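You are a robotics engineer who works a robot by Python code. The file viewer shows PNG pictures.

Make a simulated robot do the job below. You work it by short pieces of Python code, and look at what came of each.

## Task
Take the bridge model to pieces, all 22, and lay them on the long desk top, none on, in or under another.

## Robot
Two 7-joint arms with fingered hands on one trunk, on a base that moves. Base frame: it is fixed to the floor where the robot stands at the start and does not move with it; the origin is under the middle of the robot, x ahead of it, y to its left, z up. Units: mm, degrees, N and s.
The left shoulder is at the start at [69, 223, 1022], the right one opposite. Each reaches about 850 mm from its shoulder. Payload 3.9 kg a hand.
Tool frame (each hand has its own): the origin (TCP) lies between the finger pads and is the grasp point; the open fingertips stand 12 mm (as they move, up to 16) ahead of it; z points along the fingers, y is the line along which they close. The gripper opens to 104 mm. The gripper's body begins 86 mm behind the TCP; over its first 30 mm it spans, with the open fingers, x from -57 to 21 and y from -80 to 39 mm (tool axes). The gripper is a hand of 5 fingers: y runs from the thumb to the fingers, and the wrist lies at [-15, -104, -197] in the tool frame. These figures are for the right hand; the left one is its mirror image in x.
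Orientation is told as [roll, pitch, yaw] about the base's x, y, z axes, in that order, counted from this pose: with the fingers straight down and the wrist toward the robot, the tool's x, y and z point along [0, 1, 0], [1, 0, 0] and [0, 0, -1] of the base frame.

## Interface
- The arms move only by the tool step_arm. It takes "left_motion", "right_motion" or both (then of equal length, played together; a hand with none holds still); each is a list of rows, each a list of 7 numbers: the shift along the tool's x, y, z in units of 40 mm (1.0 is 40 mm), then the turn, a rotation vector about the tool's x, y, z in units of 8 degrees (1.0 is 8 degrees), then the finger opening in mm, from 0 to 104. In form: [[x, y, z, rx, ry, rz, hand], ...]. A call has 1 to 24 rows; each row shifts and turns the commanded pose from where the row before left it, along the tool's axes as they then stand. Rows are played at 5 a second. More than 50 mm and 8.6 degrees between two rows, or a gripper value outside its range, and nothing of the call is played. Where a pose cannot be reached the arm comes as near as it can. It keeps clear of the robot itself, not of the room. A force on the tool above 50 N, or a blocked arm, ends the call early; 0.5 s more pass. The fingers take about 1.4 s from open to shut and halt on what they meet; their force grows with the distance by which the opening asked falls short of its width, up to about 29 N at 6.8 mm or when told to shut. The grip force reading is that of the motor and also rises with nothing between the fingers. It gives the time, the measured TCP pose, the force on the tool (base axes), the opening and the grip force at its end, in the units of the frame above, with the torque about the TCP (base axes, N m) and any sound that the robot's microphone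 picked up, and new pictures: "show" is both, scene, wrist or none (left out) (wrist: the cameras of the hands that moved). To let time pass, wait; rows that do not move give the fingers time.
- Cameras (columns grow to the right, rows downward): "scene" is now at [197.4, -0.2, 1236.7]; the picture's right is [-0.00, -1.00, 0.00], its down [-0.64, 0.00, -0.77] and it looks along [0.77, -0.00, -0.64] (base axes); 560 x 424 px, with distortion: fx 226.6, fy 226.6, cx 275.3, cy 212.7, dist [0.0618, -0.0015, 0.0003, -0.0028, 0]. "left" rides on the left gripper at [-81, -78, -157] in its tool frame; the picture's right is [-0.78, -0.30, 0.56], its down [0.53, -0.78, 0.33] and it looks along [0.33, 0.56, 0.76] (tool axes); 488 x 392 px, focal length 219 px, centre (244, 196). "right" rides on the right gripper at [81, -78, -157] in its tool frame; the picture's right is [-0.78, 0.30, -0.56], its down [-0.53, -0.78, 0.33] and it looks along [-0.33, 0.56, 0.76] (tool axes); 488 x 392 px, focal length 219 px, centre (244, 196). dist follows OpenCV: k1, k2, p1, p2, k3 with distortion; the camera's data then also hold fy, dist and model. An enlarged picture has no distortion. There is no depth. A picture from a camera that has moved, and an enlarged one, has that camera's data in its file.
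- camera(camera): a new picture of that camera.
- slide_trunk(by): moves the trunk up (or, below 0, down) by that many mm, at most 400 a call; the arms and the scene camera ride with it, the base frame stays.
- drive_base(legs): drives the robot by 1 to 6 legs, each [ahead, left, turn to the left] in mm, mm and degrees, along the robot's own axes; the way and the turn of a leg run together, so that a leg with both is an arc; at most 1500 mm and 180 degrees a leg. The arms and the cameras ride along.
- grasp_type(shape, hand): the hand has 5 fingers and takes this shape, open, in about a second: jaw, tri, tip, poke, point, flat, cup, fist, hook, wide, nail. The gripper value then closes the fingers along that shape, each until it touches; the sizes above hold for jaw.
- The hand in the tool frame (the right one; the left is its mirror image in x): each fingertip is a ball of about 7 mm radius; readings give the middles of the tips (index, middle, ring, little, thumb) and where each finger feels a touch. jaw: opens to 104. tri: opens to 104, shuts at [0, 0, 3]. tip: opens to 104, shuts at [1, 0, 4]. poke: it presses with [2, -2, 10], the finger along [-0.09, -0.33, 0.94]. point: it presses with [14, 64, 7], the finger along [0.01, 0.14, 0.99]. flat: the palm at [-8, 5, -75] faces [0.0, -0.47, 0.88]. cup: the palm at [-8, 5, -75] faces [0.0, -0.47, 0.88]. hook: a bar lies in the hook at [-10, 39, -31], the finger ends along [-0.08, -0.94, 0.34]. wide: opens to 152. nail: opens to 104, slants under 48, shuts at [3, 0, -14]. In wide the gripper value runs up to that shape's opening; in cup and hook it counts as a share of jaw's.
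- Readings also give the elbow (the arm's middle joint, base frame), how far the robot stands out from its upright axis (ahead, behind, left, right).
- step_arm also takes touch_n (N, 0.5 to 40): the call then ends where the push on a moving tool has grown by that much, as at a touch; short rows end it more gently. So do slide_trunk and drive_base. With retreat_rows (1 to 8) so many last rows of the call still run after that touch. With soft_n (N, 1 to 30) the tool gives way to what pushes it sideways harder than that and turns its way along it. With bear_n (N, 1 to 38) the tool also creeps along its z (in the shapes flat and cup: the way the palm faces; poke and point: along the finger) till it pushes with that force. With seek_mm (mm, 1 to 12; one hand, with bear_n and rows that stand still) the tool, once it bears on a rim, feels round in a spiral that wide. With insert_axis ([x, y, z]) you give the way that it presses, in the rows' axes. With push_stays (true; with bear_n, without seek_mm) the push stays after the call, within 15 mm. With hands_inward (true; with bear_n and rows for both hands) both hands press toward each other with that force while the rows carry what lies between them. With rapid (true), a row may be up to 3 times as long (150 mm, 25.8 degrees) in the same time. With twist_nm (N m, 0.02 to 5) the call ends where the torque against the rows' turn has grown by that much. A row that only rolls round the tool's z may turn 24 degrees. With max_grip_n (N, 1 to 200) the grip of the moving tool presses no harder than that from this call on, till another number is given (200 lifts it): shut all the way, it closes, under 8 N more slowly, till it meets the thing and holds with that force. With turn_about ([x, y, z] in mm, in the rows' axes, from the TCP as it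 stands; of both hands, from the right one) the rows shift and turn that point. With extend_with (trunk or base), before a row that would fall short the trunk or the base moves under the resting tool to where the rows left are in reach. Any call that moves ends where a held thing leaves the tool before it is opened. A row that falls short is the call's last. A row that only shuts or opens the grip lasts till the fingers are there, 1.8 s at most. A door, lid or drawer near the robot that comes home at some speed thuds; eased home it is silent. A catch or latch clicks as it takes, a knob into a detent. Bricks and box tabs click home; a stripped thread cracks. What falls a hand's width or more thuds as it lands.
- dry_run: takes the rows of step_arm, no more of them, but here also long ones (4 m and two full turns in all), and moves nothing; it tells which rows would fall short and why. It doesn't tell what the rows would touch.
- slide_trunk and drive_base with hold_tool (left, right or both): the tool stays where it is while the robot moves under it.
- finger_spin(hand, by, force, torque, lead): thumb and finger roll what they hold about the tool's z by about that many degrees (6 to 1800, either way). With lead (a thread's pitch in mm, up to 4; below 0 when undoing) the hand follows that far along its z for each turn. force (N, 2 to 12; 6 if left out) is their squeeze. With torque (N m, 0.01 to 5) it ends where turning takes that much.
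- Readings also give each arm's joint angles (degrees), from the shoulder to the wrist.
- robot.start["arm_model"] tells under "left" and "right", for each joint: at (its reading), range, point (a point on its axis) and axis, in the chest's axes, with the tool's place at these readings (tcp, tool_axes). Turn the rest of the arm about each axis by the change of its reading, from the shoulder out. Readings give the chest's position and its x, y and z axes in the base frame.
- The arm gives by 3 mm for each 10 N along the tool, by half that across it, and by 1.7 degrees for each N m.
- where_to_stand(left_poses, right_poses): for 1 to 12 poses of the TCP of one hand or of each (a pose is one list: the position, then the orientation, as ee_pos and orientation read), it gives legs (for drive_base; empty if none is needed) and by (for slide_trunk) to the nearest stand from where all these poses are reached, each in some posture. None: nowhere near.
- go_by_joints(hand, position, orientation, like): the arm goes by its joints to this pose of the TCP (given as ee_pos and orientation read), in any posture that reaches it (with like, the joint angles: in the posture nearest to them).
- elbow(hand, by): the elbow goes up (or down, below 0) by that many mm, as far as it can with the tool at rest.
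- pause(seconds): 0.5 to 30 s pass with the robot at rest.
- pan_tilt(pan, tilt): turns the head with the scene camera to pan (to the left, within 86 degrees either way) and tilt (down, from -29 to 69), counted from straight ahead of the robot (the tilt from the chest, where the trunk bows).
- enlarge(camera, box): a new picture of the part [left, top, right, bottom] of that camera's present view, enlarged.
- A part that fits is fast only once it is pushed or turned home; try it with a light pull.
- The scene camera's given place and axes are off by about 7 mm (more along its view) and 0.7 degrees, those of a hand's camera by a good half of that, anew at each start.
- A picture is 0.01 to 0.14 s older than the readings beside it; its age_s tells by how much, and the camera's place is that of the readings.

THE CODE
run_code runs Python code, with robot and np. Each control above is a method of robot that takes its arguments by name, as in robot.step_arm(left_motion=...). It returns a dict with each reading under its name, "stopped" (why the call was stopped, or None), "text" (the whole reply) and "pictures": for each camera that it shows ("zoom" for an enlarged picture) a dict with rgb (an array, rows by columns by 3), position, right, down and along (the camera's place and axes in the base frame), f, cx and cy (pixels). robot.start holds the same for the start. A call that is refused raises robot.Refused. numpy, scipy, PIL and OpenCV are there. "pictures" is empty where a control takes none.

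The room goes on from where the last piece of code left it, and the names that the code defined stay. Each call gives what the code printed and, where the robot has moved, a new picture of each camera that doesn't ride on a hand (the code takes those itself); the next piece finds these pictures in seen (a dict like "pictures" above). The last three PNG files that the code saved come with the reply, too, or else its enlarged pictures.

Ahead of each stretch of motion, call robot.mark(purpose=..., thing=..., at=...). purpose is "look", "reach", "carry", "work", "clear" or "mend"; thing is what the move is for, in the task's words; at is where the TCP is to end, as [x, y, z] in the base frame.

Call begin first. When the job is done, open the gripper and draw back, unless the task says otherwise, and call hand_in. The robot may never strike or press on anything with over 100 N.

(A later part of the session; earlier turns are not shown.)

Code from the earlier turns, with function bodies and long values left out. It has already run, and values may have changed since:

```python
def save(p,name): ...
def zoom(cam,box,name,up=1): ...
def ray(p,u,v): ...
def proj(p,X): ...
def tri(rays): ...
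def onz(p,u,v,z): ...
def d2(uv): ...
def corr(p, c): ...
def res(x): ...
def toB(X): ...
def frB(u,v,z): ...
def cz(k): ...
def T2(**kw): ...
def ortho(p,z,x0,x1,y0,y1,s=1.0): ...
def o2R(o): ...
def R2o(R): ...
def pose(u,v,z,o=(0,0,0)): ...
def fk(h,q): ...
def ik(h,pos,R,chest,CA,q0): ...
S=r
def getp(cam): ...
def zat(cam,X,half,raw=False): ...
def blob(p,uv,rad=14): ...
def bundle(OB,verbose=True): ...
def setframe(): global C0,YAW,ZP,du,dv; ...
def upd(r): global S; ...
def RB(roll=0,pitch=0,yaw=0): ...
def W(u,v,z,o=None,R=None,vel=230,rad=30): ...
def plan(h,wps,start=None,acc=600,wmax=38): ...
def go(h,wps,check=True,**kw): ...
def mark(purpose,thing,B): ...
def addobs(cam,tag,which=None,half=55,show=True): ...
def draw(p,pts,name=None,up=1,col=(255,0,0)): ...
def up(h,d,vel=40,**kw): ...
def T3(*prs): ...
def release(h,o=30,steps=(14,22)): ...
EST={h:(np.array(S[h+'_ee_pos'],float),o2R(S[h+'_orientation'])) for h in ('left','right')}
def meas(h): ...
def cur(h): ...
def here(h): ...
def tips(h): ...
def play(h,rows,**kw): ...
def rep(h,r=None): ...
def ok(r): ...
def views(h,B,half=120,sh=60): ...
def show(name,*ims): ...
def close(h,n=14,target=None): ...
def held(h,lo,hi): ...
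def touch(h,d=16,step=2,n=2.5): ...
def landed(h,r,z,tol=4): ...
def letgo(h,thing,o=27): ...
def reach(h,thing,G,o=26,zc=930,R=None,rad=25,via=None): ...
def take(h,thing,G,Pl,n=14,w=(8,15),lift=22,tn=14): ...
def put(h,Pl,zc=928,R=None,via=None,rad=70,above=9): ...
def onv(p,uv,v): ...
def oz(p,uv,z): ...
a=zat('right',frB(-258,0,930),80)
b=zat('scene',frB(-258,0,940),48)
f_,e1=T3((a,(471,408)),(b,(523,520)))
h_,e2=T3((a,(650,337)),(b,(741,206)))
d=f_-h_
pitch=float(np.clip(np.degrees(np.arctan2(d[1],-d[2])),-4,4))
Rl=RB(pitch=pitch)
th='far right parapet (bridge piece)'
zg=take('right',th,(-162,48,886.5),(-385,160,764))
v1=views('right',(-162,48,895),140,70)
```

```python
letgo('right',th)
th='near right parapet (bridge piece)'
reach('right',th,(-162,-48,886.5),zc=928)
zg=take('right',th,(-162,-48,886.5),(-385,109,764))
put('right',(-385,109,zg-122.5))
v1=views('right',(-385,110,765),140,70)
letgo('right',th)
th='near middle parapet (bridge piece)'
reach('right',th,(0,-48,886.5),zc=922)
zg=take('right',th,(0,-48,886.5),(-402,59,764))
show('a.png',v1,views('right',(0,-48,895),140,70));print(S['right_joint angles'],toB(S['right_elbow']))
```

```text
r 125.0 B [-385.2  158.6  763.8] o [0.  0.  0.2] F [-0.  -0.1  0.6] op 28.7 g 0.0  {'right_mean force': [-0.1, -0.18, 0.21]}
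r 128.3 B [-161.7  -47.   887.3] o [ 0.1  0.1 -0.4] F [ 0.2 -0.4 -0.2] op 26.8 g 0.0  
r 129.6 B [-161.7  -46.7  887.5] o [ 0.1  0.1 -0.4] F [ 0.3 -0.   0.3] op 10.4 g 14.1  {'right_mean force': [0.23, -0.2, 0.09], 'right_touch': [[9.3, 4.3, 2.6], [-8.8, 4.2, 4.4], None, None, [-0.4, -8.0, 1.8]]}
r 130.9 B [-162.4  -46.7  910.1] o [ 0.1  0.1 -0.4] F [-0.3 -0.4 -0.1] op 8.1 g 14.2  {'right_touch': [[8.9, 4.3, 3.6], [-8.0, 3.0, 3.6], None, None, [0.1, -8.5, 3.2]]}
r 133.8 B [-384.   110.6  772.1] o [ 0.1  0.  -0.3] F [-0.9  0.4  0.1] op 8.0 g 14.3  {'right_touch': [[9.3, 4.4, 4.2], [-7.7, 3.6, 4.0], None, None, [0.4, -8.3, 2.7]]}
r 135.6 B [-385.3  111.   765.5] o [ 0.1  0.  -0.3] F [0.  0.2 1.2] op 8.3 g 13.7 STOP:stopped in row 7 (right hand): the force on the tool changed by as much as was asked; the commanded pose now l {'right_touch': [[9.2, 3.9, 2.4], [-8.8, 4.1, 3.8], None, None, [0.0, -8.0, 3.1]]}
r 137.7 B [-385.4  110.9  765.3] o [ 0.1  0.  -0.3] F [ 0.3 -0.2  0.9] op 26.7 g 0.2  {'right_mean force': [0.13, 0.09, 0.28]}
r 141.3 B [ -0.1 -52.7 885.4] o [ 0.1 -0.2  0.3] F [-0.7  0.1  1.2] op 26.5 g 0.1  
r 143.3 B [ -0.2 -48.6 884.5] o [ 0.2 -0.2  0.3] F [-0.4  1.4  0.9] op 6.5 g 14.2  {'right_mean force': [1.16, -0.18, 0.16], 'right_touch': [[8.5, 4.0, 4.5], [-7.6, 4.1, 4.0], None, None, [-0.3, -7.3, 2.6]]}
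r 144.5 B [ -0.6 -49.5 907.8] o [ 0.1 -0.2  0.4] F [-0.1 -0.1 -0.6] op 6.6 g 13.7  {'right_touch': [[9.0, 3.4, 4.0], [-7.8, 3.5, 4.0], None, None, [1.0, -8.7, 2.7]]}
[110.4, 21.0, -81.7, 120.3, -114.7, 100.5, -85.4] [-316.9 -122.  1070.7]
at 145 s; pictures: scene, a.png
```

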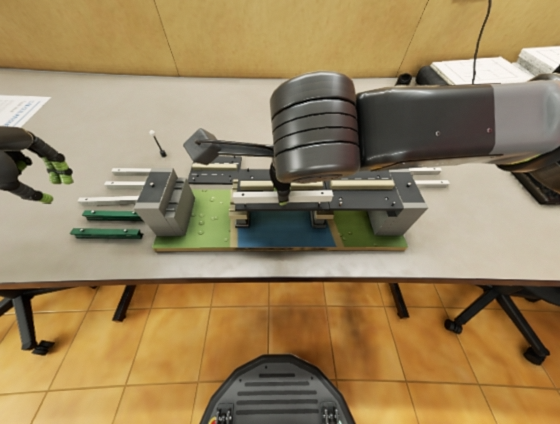

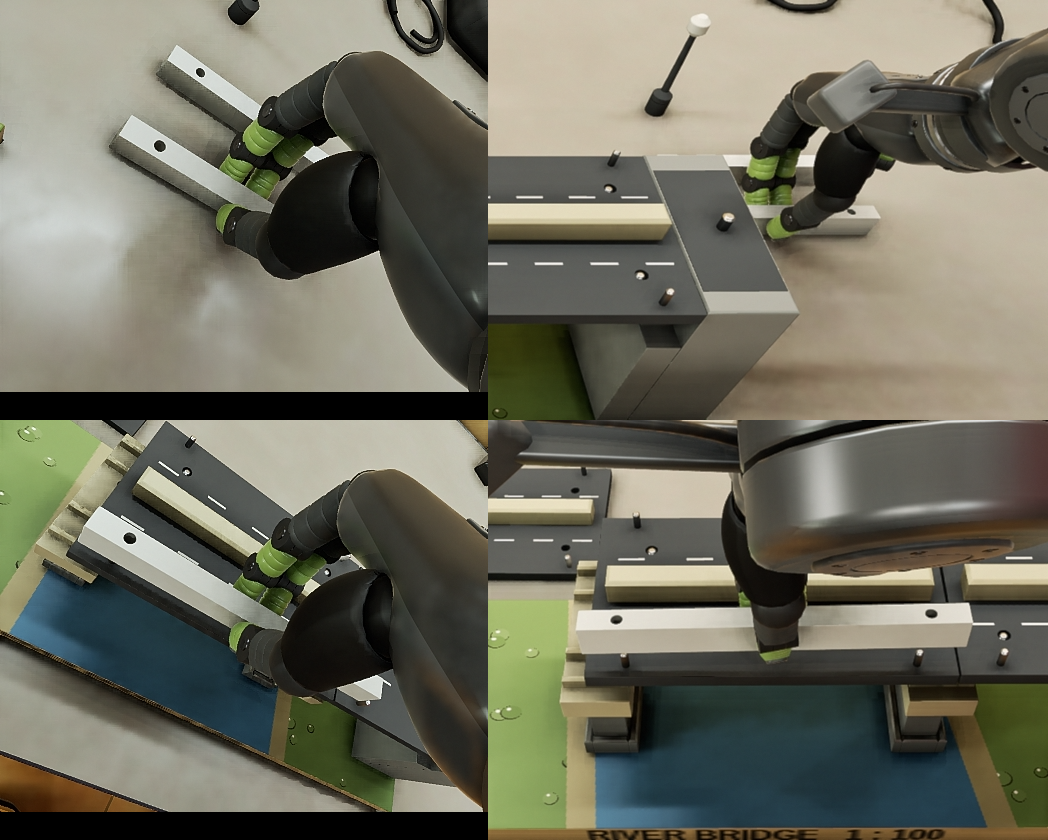

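```python
put('right',(-402,60,zg-122),zc=925)
v1=views('right',(-402,60,765),140,70)
letgo('right',th)
th='right deck (bridge piece)'
reach('right',th,(-162,-0.5,885),o=28,zc=925)
zg=take('right',th,(-162,-0.5,885),(-192,175,770),n=20,w=(10,18),lift=24,tn=16)
show('a.png',v1,views('right',(-162,0,885),140,70))
```

```text
r 148.5 B [-402.8   60.6  773.5] o [ 0.2 -0.2  0.3] F [-0.4  0.2 -1.1] op 5.8 g 14.1  {'right_touch': [[8.8, 4.0, 3.9], [-9.1, 3.8, 3.7], None, None, [-0.3, -8.2, 3.1]]}
r 150.5 B [-402.3   61.4  763.7] o [ 0.2 -0.2  0.3] F [-1.7  0.   0.7] op 5.9 g 14.0 STOP:stopped in row 7 (right hand): the force on the tool changed by as much as was asked; the commanded pose now l {'right_touch': [[8.6, 3.0, 4.7], [-8.8, 5.0, 4.2], None, None, [0.9, -8.7, 3.0]]}
r 152.4 B [-402.3   61.5  763.3] o [ 0.2 -0.2  0.3] F [-0.2 -1.   0.6] op 25.2 g 0.0  {'right_mean force': [-0.19, 0.05, 0.43]}
r 156.2 B [-160.9   -2.   883.4] o [-0.4  0.1  0. ] F [0.1 0.1 0.7] op 26.9 g 0.1  {'right_touch': [None, [-12.2, 18.4, 11.5], None, None, None]}
r 157.7 B [-161.1   -1.6  883.7] o [-0.3 -0.1 -0.2] F [-0.5  1.8  0.9] op 7.7 g 19.1  {'right_mean force': [1.3, -0.32, 0.74], 'right_touch': [[9.8, 7.0, 4.3], [-9.0, 5.4, 3.9], None, None, [-0.2, -7.5, 2.8]]}
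r 159.1 B [-161.4   -0.7  907.9] o [-0.3  0.1  0. ] F [-0.4  0.1 -1.2] op 7.3 g 20.5  {'right_touch': [[8.8, 6.0, 3.2], [-7.3, 6.7, 3.8], None, None, [0.2, -8.3, 3.4]]}
at 159 s; pictures: scene, a.png
```

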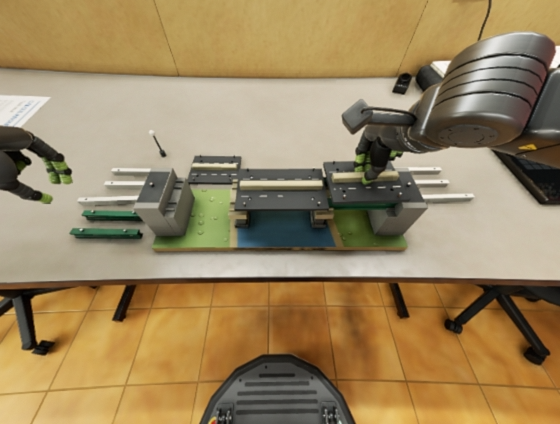

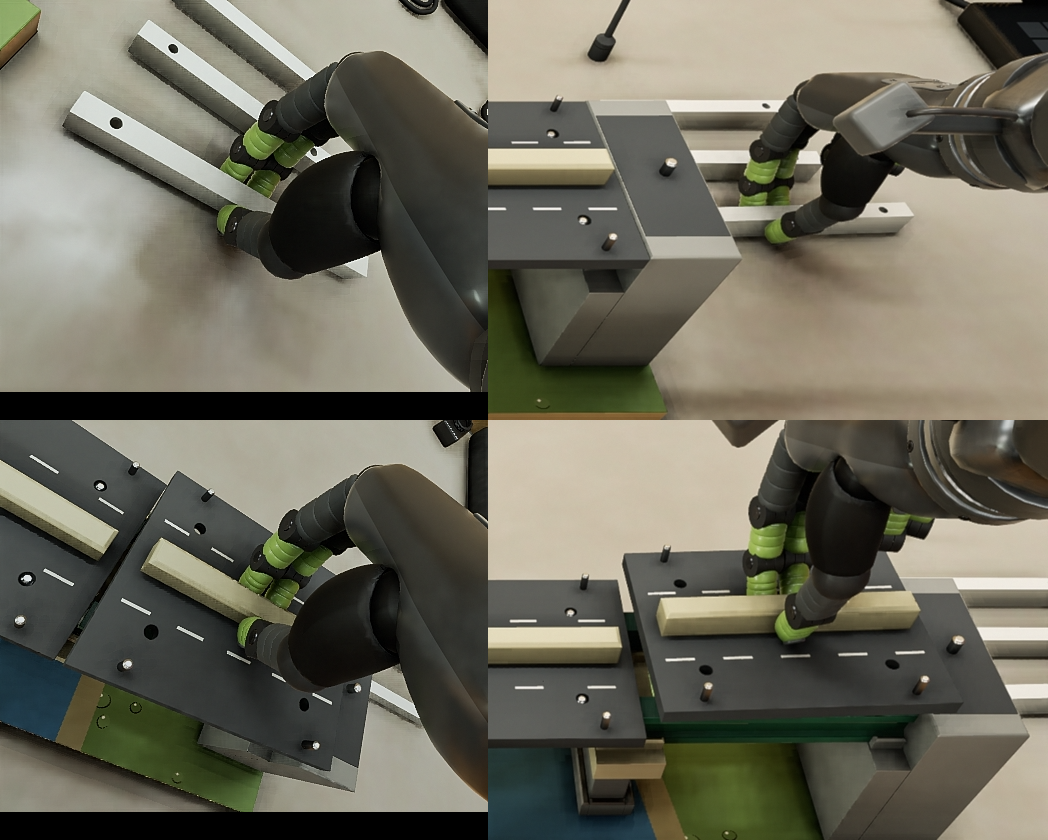

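```python
put('right',(-196,175,769),zc=920,rad=50,above=10)
v1=views('right',(-196,175,770),140,70)
letgo('right',th,28)
th='middle deck (bridge piece)'
reach('right',th,(0,0,886),o=28,zc=920)
zg=take('right',th,(0,0,885.5),(-6,175,770),n=22,w=(10,18),lift=24,tn=16)
show('a.png',v1,views('right',(0,0,885),160,80))
```

```text
r 161.3 B [-198.3  174.9  779.8] o [-0.3  0.   0. ] F [ 0.5 -0.5 -0.3] op 7.2 g 19.5  {'right_touch': [[9.5, 6.7, 3.7], [-8.3, 5.2, 3.6], None, None, [0.4, -7.3, 3.2]]}
r 163.2 B [-196.6  175.   770.3] o [-0.3  0.   0. ] F [-0.2 -0.5  0.7] op 7.2 g 19.9 STOP:stopped in row 7 (right hand): the force on the tool changed by as much as was asked; the commanded pose now l {'right_touch': [[10.0, 5.5, 5.3], [-8.2, 5.7, 3.8], None, None, [1.4, -8.3, 1.6]]}
r 165.1 B [-196.3  175.6  770.1] o [-0.3  0.1  0. ] F [ 0.   0.1 -0.3] op 28.2 g 0.1  {'right_mean force': [-0.15, 0.08, 0.43]}
r 167.9 B [  0.1   1.4 886.2] o [ 0.1 -0.1 -0.1] F [ 0.1 -0.4 -0.3] op 27.5 g 0.1  
r 169.2 B [ -0.2   1.5 885.8] o [ 0.1 -0.1 -0.1] F [-0.4  0.1 -0.5] op 9.6 g 21.9  {'right_mean force': [0.51, 0.11, 0.26], 'right_touch': [[7.6, 5.7, 4.5], [-8.4, 5.1, 4.2], None, None, [-0.1, -8.8, 2.0]]}
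r 170.6 B [  0.6   1.3 911.2] o [ 0.1 -0.1 -0.1] F [-0.2  0.3 -1.3] op 7.0 g 21.8  {'right_touch': [[8.3, 4.9, 3.7], [-8.6, 5.2, 4.2], None, None, [-0.1, -9.1, 2.4]]}
at 171 s; pictures: scene, a.png
```

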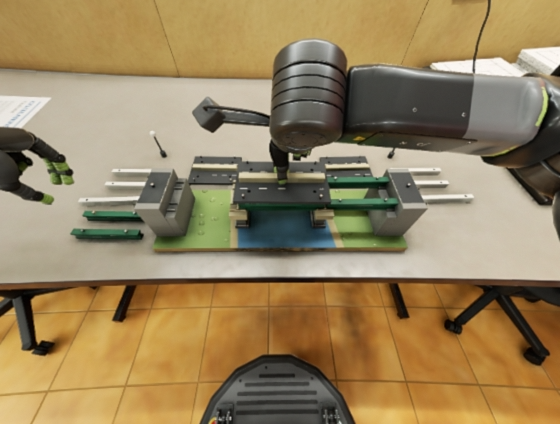

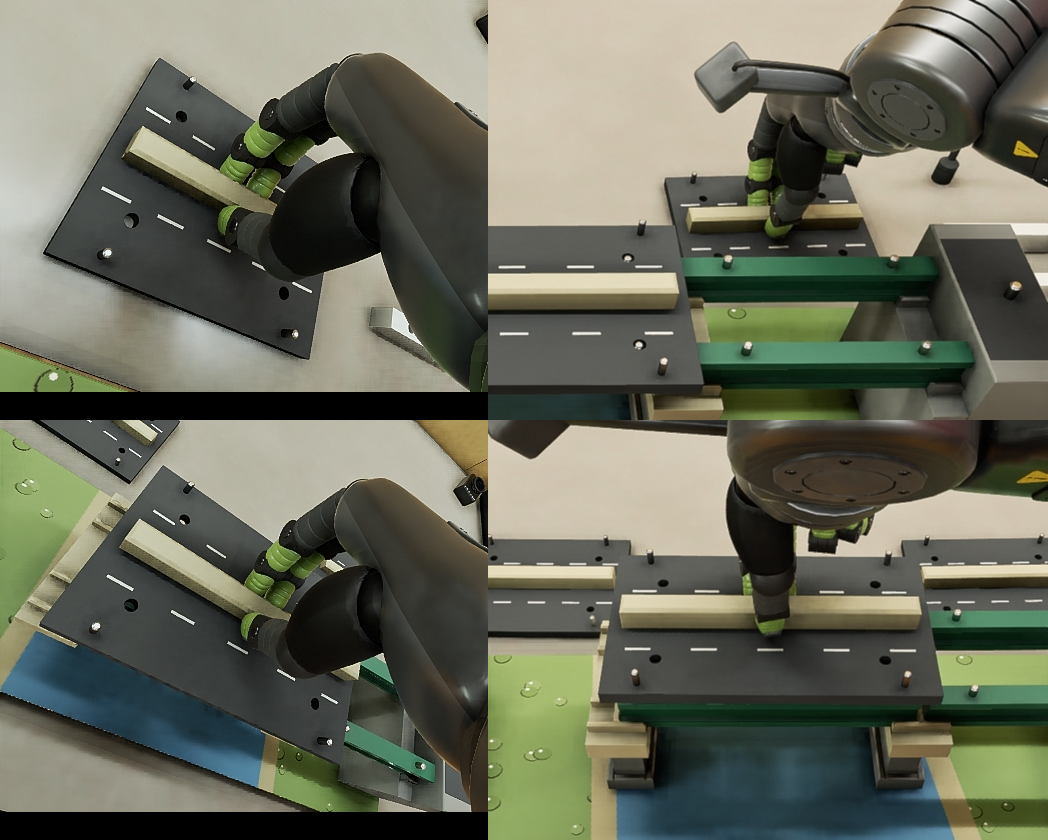

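```python
b=zat('scene',frB(0,0,885),80)
print([toB(onz(b,u,v,758)) for u,v in ((141,120),(415,121),(120,210))])
put('right',(-6,175,771),zc=917,rad=45,above=9)
v1=views('right',(-6,175,770),160,80)
letgo('right',th,28)
th='far right girder (bridge piece)'
reach('right',th,(-162,30,859),o=28,zc=912)
zg=take('right',th,(-162,30,859),(-388,10,767),n=14,w=(9,18),lift=20,tn=12)
show('a.png',v1,views('right',(-162,30,870),140,70))
```

```text
[array([113.6, 226.1, 758. ]), array([-125.8,  224.8,  758. ]), array([121.6, 119.1, 758. ])]
r 172.9 B [ -6.4 175.6 780.1] o [ 0.1 -0.1 -0.1] F [-0.8 -0.4 -1. ] op 6.7 g 22.0  {'right_touch': [[7.6, 4.3, 3.8], [-7.3, 4.4, 4.7], None, None, [-0.2, -8.9, 3.4]]}
r 174.6 B [ -5.4 174.  773.9] o [ 0.1 -0.1 -0.1] F [-0.1 -0.1 -0.3] op 6.7 g 22.1 STOP:stopped in row 6 (right hand): the force on the tool changed by as much as was asked; the commanded pose now l {'right_touch': [[7.1, 4.8, 3.8], [-8.2, 4.7, 4.3], None, None, [0.3, -9.5, 2.5]]}
r 176.6 B [ -4.7 175.1 772.6] o [ 0.1 -0.1 -0.1] F [-0.   0.6  0. ] op 27.5 g 0.0  {'right_mean force': [0.02, -0.08, -0.22]}
r 179.5 B [-161.5   30.6  860.1] o [ 0.1  0.1 -0.1] F [-0.7 -0.5  0.2] op 27.9 g 0.0  
r 181.0 B [-161.7   30.7  860. ] o [ 0.1  0.1 -0.1] F [-0.5  0.3 -1. ] op 9.7 g 14.3  {'right_mean force': [0.48, -0.15, 0.05], 'right_touch': [[8.8, 6.4, 3.1], [-7.6, 6.2, 5.1], None, None, [1.0, -7.9, 1.9]]}
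r 182.1 B [-163.2   30.2  880.9] o [ 0.1  0.1 -0.1] F [-0.4  0.2 -0.2] op 9.6 g 14.6  {'right_touch': [[9.3, 5.3, 3.8], [-8.7, 6.4, 3.7], None, None, [0.6, -8.1, 3.3]]}
at 182 s; pictures: scene, a.png
```

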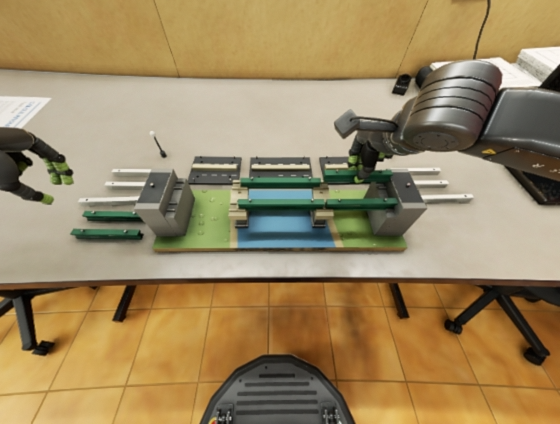

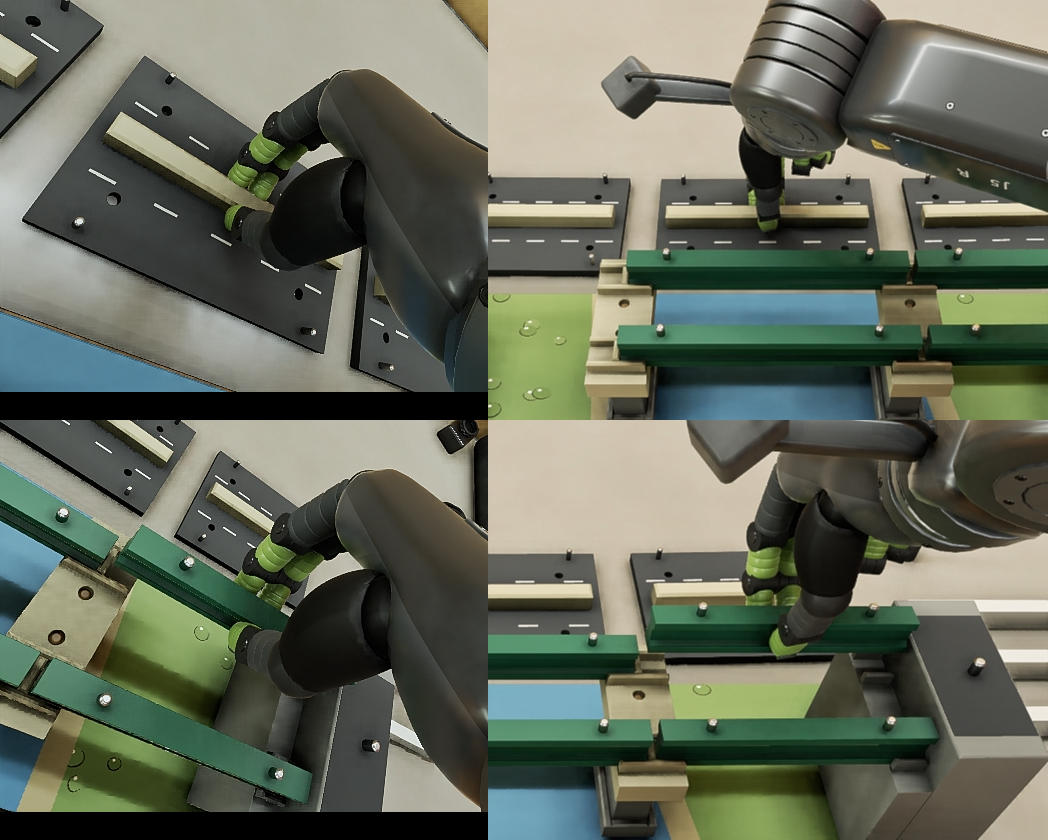

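```python
put('right',(-388,10,767.5),zc=920)
letgo('right',th,28)
th='near right girder (bridge piece)'
reach('right',th,(-162,-30,859),o=28,zc=918)
zg=take('right',th,(-162,-30,859),(-388,-40,767),n=14,w=(9,18),lift=20,tn=12)
v1=views('right',(-162,-30,870),140,70)
put('right',(-388,-40,zg-93),zc=920)
show('a.png',v1,views('right',(-388,-30,765),140,70));print(S['right_joint angles'],toB(S['right_elbow']))
```

```text
r 184.8 B [-387.9    9.5  775. ] o [0.1 0.1 0. ] F [ 1.  -0.4 -0.3] op 8.3 g 13.9  {'right_touch': [[8.7, 6.1, 3.7], [-7.7, 6.4, 4.0], None, None, [0.5, -7.9, 3.1]]}
r 186.6 B [-387.7   11.4  765.3] o [0.1 0.1 0. ] F [0.1 0.2 0.7] op 9.6 g 13.7 STOP:stopped in row 6 (right hand): the force on the tool changed by as much as was asked; the commanded pose now l {'right_touch': [[8.1, 7.2, 4.1], [-8.8, 5.5, 3.7], None, None, [1.1, -8.1, 2.6]]}
r 189.1 B [-387.1    9.9  766.2] o [ 0.1  0.1 -0.1] F [0.3 0.5 0.2] op 28.4 g 0.0  {'right_mean force': [0.12, 0.1, 0.25]}
r 192.1 B [-161.8  -32.7  861.4] o [ 0.1  0.1 -0.1] F [ 1.1  0.3 -0.2] op 28.4 g 0.0  
r 193.4 B [-160.5  -28.8  859.5] o [ 0.1  0.1 -0.1] F [ 0.2 -0.3 -0.3] op 11.9 g 14.2  {'right_mean force': [0.31, -0.4, 0.14], 'right_touch': [[9.8, 5.2, 3.6], [-8.7, 5.2, 2.9], None, None, [-0.1, -8.4, 1.3]]}
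r 195.1 B [-162.6  -30.1  880. ] o [ 0.1  0.1 -0.1] F [ 0.6 -0.5 -0.9] op 10.2 g 13.4  {'right_touch': [[9.3, 5.4, 4.8], [-9.4, 4.7, 3.1], None, None, [0.2, -8.4, 2.3]]}
r 198.2 B [-389.2  -38.4  777.3] o [-0.3 -0.2  0. ] F [ 0.6  0.1 -0.6] op 10.8 g 13.2  {'right_touch': [[8.5, 5.1, 4.6], [-8.8, 5.6, 2.4], None, None, [-2.1, -9.4, 1.9]]}
r 200.3 B [-387.3  -39.4  765.8] o [-0.3 -0.2  0.1] F [-0.5  0.9  1.2] op 11.3 g 14.1 STOP:stopped in row 8 (right hand): the force on the tool changed by as much as was asked; the commanded pose now l {'right_touch': [[7.5, 5.2, 3.9], [-8.5, 4.8, 2.6], None, None, [-0.7, -9.0, 1.9]]}
[84.9, 89.3, -84.7, 121.1, -121.3, 50.3, -137.0] [-547.9 -408.2 1018.1]
at 200 s; pictures: scene, a.png
```

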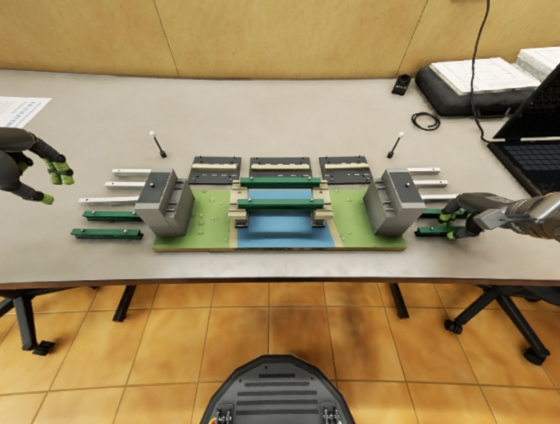

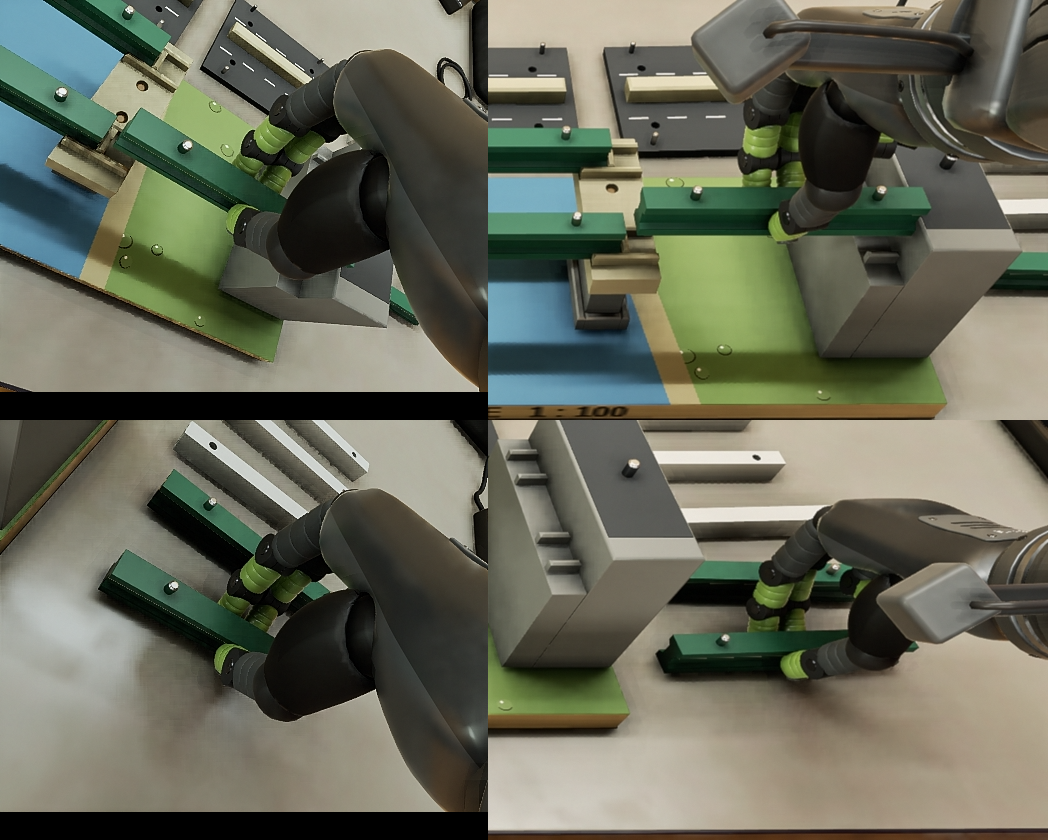

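```python
letgo('right',th,28)
th='near middle girder (bridge piece)'
reach('right',th,(0,-30,859),o=28,zc=912)
zg=take('right',th,(0,-30,859),(-403,-90,767),n=14,w=(9,18),lift=20,tn=12)
aR=zat('right',frB(-60,0,830),130);bS=zat('scene',frB(-90,0,810),48);aL=zat('right',frB(90,0,820),100)
put('right',(-403,-90,zg-93.5),zc=915)
letgo('right',th,28)
draw(aR,[],'a.png',2);draw(aL,[],'b.png',2);draw(zat('scene',frB(-90,0,810),48),[],'c.png',2);print(S['right_joint angles'],toB(S['right_elbow']))
```

```text
r 202.2 B [-387.4  -39.3  765.5] o [-0.3 -0.2  0.1] F [0.2 0.1 0.7] op 29.8 g 0.1  {'right_mean force': [0.17, 0.29, 0.42]}
r 206.4 B [ -2.5 -29.3 862. ] o [ 0.   0.3 -0.1] F [-0.5 -0.2  0. ] op 29.9 g 0.0  
r 207.7 B [ -1.6 -29.3 860.3] o [ 0.   0.3 -0.1] F [-0.2  1.4 -0.9] op 9.7 g 13.8  {'right_mean force': [0.16, -0.21, 0.42], 'right_touch': [[7.8, 5.9, 3.6], [-9.3, 6.2, 4.3], None, None, [0.3, -8.0, 2.9]]}
r 208.8 B [ -1.2 -29.6 880.7] o [ 0.   0.3 -0.1] F [-0.  -0.4 -0.9] op 9.0 g 13.8  {'right_touch': [[9.2, 5.1, 3.9], [-8.7, 4.8, 3.7], None, None, [-0.6, -9.0, 3.0]]}
r 212.9 B [-401.7  -88.3  774.3] o [ 0.1 -0.3  0.1] F [-0.6  0.8 -0.1] op 8.9 g 14.1  {'right_touch': [[8.8, 5.0, 3.3], [-7.3, 4.1, 2.7], None, None, [0.2, -9.1, 3.2]]}
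r 214.6 B [-401.6  -88.1  769. ] o [ 0.1 -0.2  0.1] F [ 0.2 -1.   0.3] op 8.9 g 13.9 STOP:stopped in row 6 (right hand): the force on the tool changed by as much as was asked; the commanded pose now l {'right_touch': [[8.8, 6.3, 4.0], [-8.4, 5.5, 4.3], None, None, [1.7, -9.0, 2.9]]}
r 216.4 B [-402.8  -88.6  768.8] o [ 0.1 -0.2  0.1] F [-0.2 -0.8  0.8] op 28.4 g 0.0  {'right_mean force': [0.11, 0.1, 0.06]}
[87.2, 99.1, -89.0, 127.5, -119.9, 46.8, -139.6] [-543.9 -461.9 1031.8]
at 216 s; pictures: scene, a.png, b.png, c.png
```

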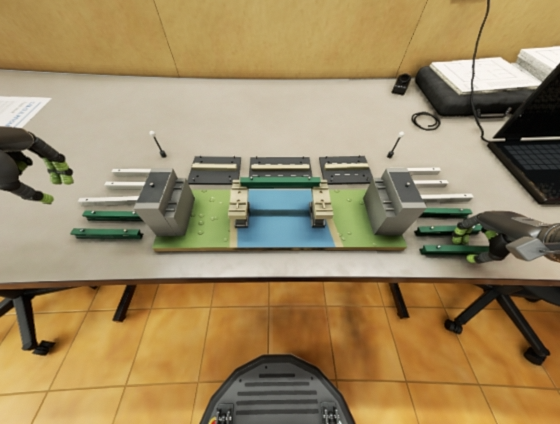

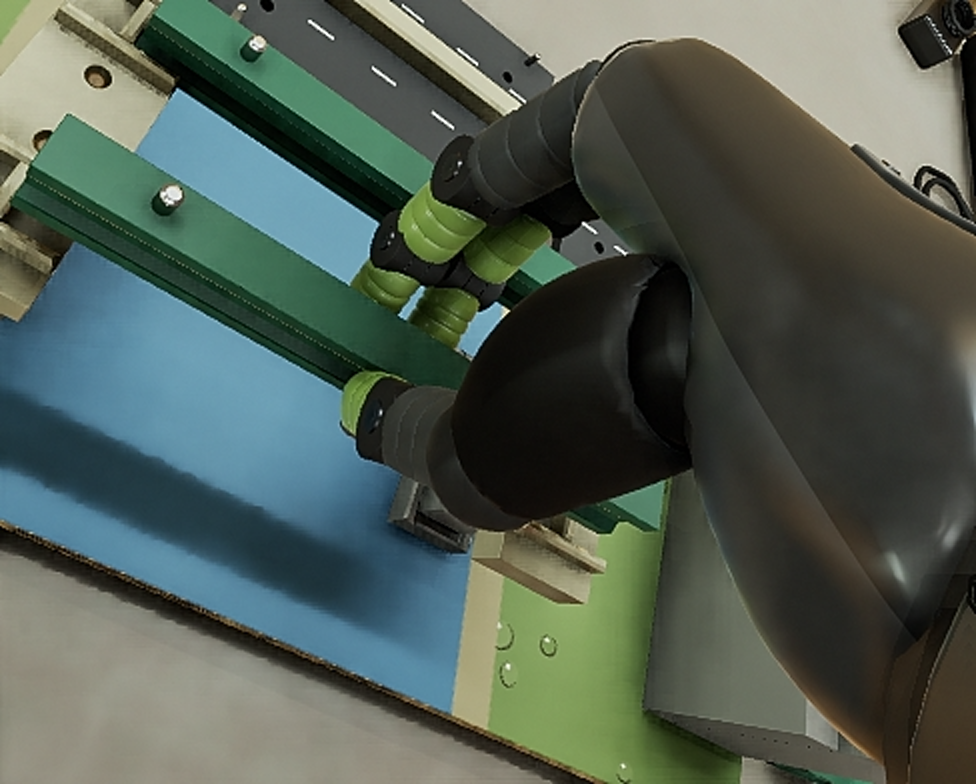

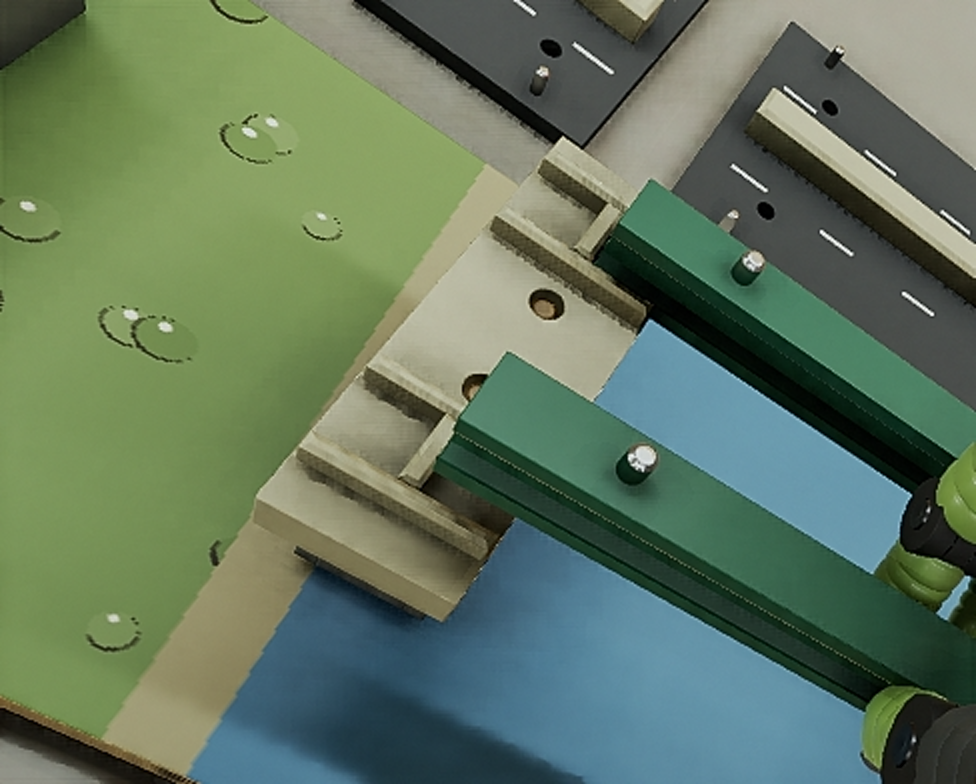

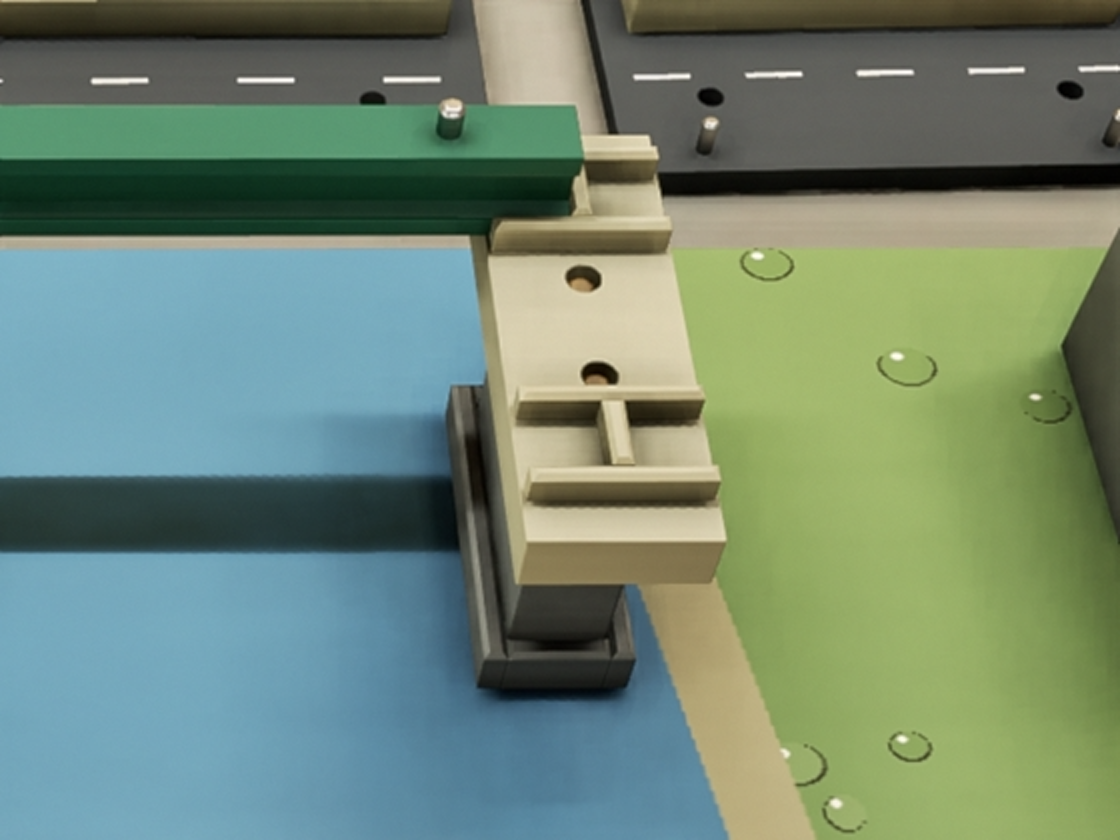

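```python
b=zat('scene',frB(-90,0,810),48)
print('cap top',[oz(b,uv,842) for uv in ((524,541),(725,541),(583,278),(599,376))],'side',[onv(b,uv,-50) for uv in ((524,541),(518,583))])
print('footing',[oz(b,uv,766) for uv in ((478,688),(627,688))],[oz(b,uv,776) for uv in ((481,658),(635,658),(449,386))],'pier',[oz(b,uv,770) for uv in ((508,640),(610,640))])
print('left cap',[oz(aL,uv,842) for uv in ((255,497),(546,304))])
ch=np.array(S['chest position']);CA=np.array(S['chest axes']).T
for h,sg in (('right',-1),('left',1)):
    q0=np.array(S[h+'_joint angles'])
    for B,yaws in (((90,0,838),(90,)),((90,0,900),(90,)),((90,0,960),(90,)),((90,0,820),(90,)),((545,-70,762),(-30,0,30,60,90)),((545,40,762),(-30,0,30,60,90)),((530,130,762),(-30,0,30,60)),((545,-70,812),(0,30,60,90))):
        for y in yaws:
            q,e=ik(h,frB(sg*B[0],B[1],B[2]),RB(yaw=-sg*y),ch,CA,q0);print(h,B,y,q.round(0),round(e,1),toB(ch+CA@fk(h,q)[2][3]).round(0))
```

```text
cap top [array([-71.7, -51. , 842. ]), array([-107.5,  -51.1,  842. ]), array([-89.8,  10.6, 842. ]), array([-89.8, -13.5, 842. ])] side [array([-72. , -50. , 840.6]), array([-72.9, -50. , 827.3])]
footing [array([-75.3, -34.2, 766. ]), array([-105.9,  -34.4,  766. ])] [array([-74.7, -33.4, 776. ]), array([-105.8,  -33.5,  776. ]), array([-74.7,  37. , 776. ])] pier [array([-81.9, -25.1, 770. ]), array([-102.9,  -25.2,  770. ])]
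left cap [array([108.9, -48.8, 842. ]), array([ 91.1,  12.7, 842. ])]
right (90, 0, 838) 90 [ 142.   28. -146.  121.  -97.    6. -171.] 109.8 [-361. -198. 1201.]
right (90, 0, 900) 90 [ 151.   28. -146.  124.  -92.    7. -171.] 130.3 [-362. -227. 1234.]
right (90, 0, 960) 90 [  87.   27.  -40.  114.  -90.  102. -171.] 135.1 [-353. -140.  964.]
right (90, 0, 820) 90 [ 139.   28. -146.  120.  -99.    6. -171.] 104.5 [-361. -190. 1190.]
right (545, -70, 762) -30 [  88.   98.  -89.  110. -123.   51. -125.] 0.0 [-544. -460. 1030.]
right (545, -70, 762) 0 [  39.  104.  -51.  103.  -90.   28. -171.] 12.1 [-539. -451. 1083.]
right (545, -70, 762) 30 [ -17.  126.  -31.   87. -154.  -38. -108.] 0.0 [-490. -330. 1174.]
right (545, -70, 762) 60 [ -34.  128.  -23.   70. -157.  -64. -126.] 0.0 [-479. -280. 1149.]
right (545, -70, 762) 90 [ -50.  136.  -23.   55. -154.  -86. -148.] 0.0 [-451. -222. 1116.]
right (545, 40, 762) -30 [  90.   79.  -87.   89. -120.   54. -129.] 0.0 [-536. -356. 1007.]
right (545, 40, 762) 0 [ 130.   79. -136.   85.  -90.   35. -171.] 16.9 [-536. -358. 1047.]
right (545, 40, 762) 30 [ 134.   77. -146.   95. -105.   27. -171.] 120.5 [-534. -353. 1055.]
right (545, 40, 762) 60 [ 120.   74. -146.   94. -130.    4. -171.] 212.5 [-529. -332. 1039.]
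right (545, 40, 762) 90 [  89.   46. -146.    3. -163. -104. -131.] 88.0 [-446. -207.  955.]
right (530, 130, 762) -30 [  92.   63.  -87.   69. -118.   55. -135.] 0.0 [-500. -269.  996.]
right (530, 130, 762) 0 [ 107.   65. -111.   69.  -90.   38. -171.] 26.3 [-508. -280. 1029.]
right (530, 130, 762) 30 [ 128.   63. -146.   84.  -96.   18. -171.] 124.5 [-505. -285. 1077.]
right (530, 130, 762) 60 [ 120.   64. -146.   86. -122.    1. -171.] 211.6 [-506. -280. 1055.]
right (545, -70, 812) 0 [  55.  104.  -56.  105.  -90.   39. -171.] 16.8 [-539. -470. 1077.]
right (545, -70, 812) 30 [ -11.  131.  -35.   88. -155.  -42. -104.] 0.0 [-473. -338. 1206.]
right (545, -70, 812) 60 [ -25.  131.  -27.   72. -159.  -67. -122.] 0.0 [-472. -295. 1177.]
right (545, -70, 812) 90 [ -42.  137.  -26.   56. -158.  -89. -145.] 0.0 [-448. -235. 1147.]
left (90, 0, 838) 90 [ 79.  36. -56.  97.  95. -82. -35.] 0.0 [ 407. -173.  928.]
left (90, 0, 900) 90 [ 86.  34. -53.  95.  99. -87. -31.] 0.0 [ 399. -159.  957.]
left (90, 0, 960) 90 [ 92.  32. -50.  92. 102. -93. -29.] 0.0 [ 387. -147.  988.]
left (90, 0, 820) 90 [ 78.  36. -56.  97.  94. -80. -36.] 0.0 [ 408. -177.  921.]
left (545, -70, 762) -30 [ 67.  99. -71. 112.  56. -50.  60.] 0.0 [ 555. -454. 1046.]
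left (545, -70, 762) 0 [ 69. 101. -74. 103.  89. -36.   5.] 0.0 [ 554. -464. 1050.]
left (545, -70, 762) 30 [ 73.  96. -76.  89. 122. -48. -51.] 0.0 [ 557. -442. 1034.]
left (545, -70, 762) 60 [ 59.  86. -55.  73. 127. -73. -82.] 0.0 [ 554. -395. 1005.]
left (545, -70, 762) 90 [  59.   72.  -40.   59.  110. -102. -104.] 0.0 [ 535. -336.  956.]
left (545, 40, 762) -30 [ 65.  78. -58.  91.  56. -60.  50.] 0.0 [ 546. -358.  982.]
left (545, 40, 762) 0 [ 64.  80. -56.  83.  83. -48.   2.] 0.0 [ 548. -366.  986.]
left (545, 40, 762) 30 [ 60.  72. -43.  67. 102. -64. -46.] 0.0 [ 536. -337.  957.]
left (545, 40, 762) 60 [ 72.  59. -40.  42.  99. -90. -83.] 0.0 [ 502. -267.  946.]
left (545, 40, 762) 90 [  91.   43.  -46.    7.   83. -107. -124.] 12.6 [ 443. -185.  991.]
left (530, 130, 762) -30 [ 75.  61. -59.  71.  52. -63.  42.] 0.0 [ 506. -271.  953.]
left (530, 130, 762) 0 [ 73.  61. -54.  62.  76. -56.  -4.] 0.0 [ 508. -275.  951.]
left (530, 130, 762) 30 [ 77.  52. -44.  39.  90. -71. -54.] 0.0 [ 478. -232.  948.]
left (530, 130, 762) 60 [ 92.  40. -43.   7.  86. -88. -96.] 23.8 [ 427. -172.  991.]
left (545, -70, 812) 0 [ 74. 102. -70. 104.  92. -45.   3.] 0.0 [ 553. -474. 1053.]
left (545, -70, 812) 30 [ 77.  97. -71.  90. 119. -56. -46.] 0.0 [ 556. -450. 1038.]
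left (545, -70, 812) 60 [ 65.  87. -54.  75. 124. -79. -77.] 0.0 [ 555. -399. 1014.]
left (545, -70, 812) 90 [  66.   73.  -39.   60.  110. -108. -100.] 0.0 [ 538. -334.  971.]
at 216 s; pictures: 455_zoom.png
```

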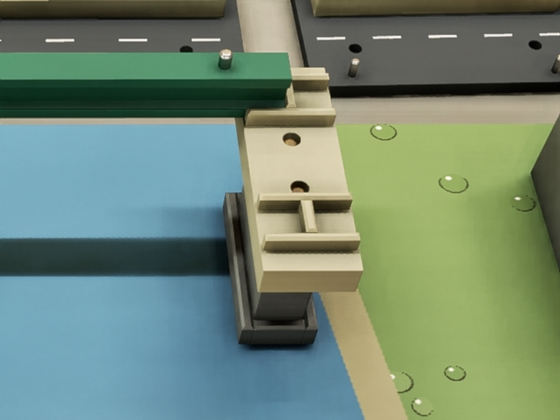

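```python
mark('clear',th,(-410,-95,915))
ok(go('right',[W(-403,-89,830,rad=30),W(-410,-95,915)]))
EST['left']=meas('left')
th='far middle girder (bridge piece)'
reach('left',th,(0,30,859),o=28,zc=912)
zg=take('left',th,(0,30,859),(403,-91,767),n=14,w=(9,18),lift=20,tn=12)
v1=views('left',(0,30,870),160,80)
put('left',(403,-91,zg-93),zc=915)
show('a.png',v1,views('left',(403,-80,765),140,70));print(S['left_joint angles'],toB(S['left_elbow']))
```

```text
r 217.8 B [-413.   -94.   912.8] o [0.  0.3 0.1] F [ 0.4 -0.1 -0.8] op 28.7 g 0.1  
l 221.5 B [  2.   30.7 857.5] o [ 0.2  0.  -0.2] F [-0.3 -0.7 -0.1] op 28.1 g 0.1  
l 222.8 B [  1.   31.2 859.4] o [ 0.2  0.1 -0.2] F [ 0.6  0.2 -0.7] op 11.7 g 14.4  {'left_mean force': [0.61, -0.16, 0.22], 'left_touch': [[-8.4, 5.7, 4.2], [8.0, 5.7, 3.2], None, None, [0.0, -8.9, 1.5]]}
l 224.1 B [ -0.   31.  878.4] o [ 0.1  0.1 -0.2] F [-0.7  0.4 -0.7] op 10.1 g 14.1  {'left_touch': [[-8.4, 5.8, 3.6], [8.2, 6.4, 5.0], None, None, [0.1, -8.0, 2.2]]}
l 228.0 B [403.9 -91.2 773.7] o [ 0.  -0.1  0.4] F [ 0.2 -0.2  0.5] op 9.7 g 13.8  {'left_touch': [[-9.8, 5.5, 3.4], [9.0, 6.5, 3.6], None, None, [0.0, -7.8, 1.4]]}
l 229.8 B [401.6 -90.6 766.9] o [0.  0.  0.4] F [-1.1  0.3 -1.6] op 9.9 g 14.0 STOP:stopped in row 6 (left hand): the force on the tool changed by as much as was asked; the commanded pose now li {'left_touch': [[-9.0, 5.5, 4.0], [9.5, 5.7, 2.9], None, None, [0.2, -9.5, 1.8]]}
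[72.3, 99.0, -75.4, 129.9, 57.2, -46.6, 46.0] [ 556.5 -454.1 1040.4]
at 230 s; pictures: scene, a.png
```

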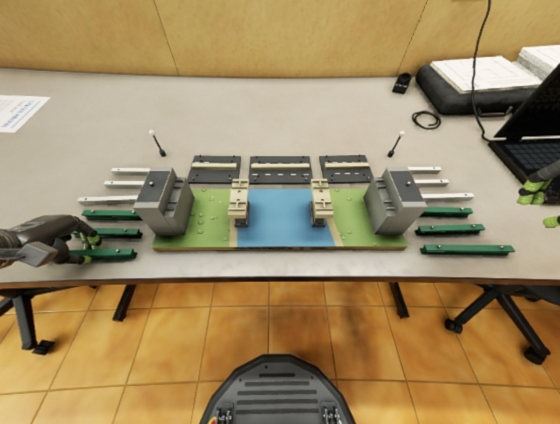

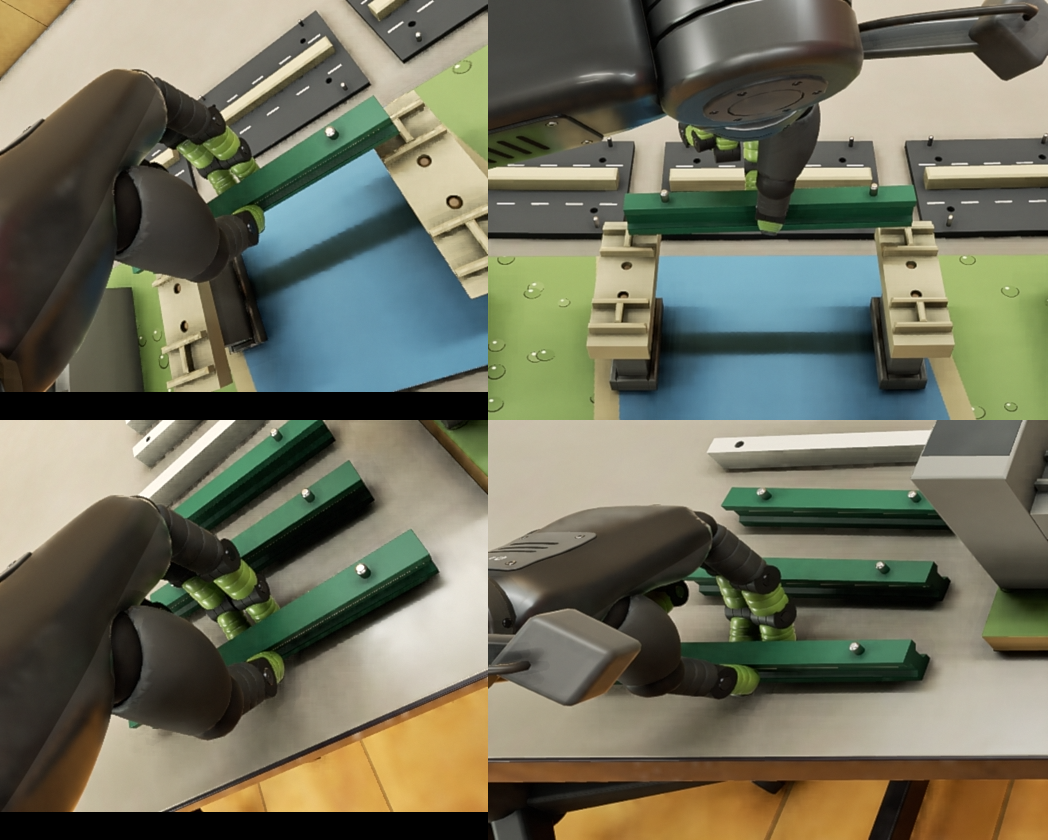

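```python
letgo('left',th,28)
th='left pier cap (bridge piece)'
R9=RB(yaw=-90)
mark('reach',th,(90.5,0,841))
b_=here('left')
ok(go('left',[W(b_[0],b_[1],915,R=cur('left')[1],rad=60),W(90.5,0,915,o=54,R=R9,rad=25),W(90.5,0,872,o=54,R=R9,vel=100)]))
print(S['left_joint angles'],toB(S['left_elbow']))
cs=[frB(90.5+x,y,842) for x in (-18,18) for y in (-50,50)]
a=zat('left',frB(90,0,850),110);b=zat('scene',frB(90,0,850),55)
draw(a,tips('left')+cs,'a.png',2);draw(b,tips('left')+cs,'b.png',2);
```

```text
l 231.6 B [401.5 -90.5 766.5] o [ 0.  -0.1  0.4] F [-0.9  1.2  0.3] op 28.9 g 0.2  {'left_mean force': [-0.18, -0.01, 0.04]}
l 236.5 B [ 90.4  -0.6 871.6] o [ -0.3   0.1 -90.1] F [0.4 0.1 0.8] op 52.6 g 0.1  
[87.0, 37.4, -59.8, 97.2, 100.9, -81.0, -32.9] [ 411.4 -164.8  959.3]
at 237 s; pictures: scene, a.png, b.png
```

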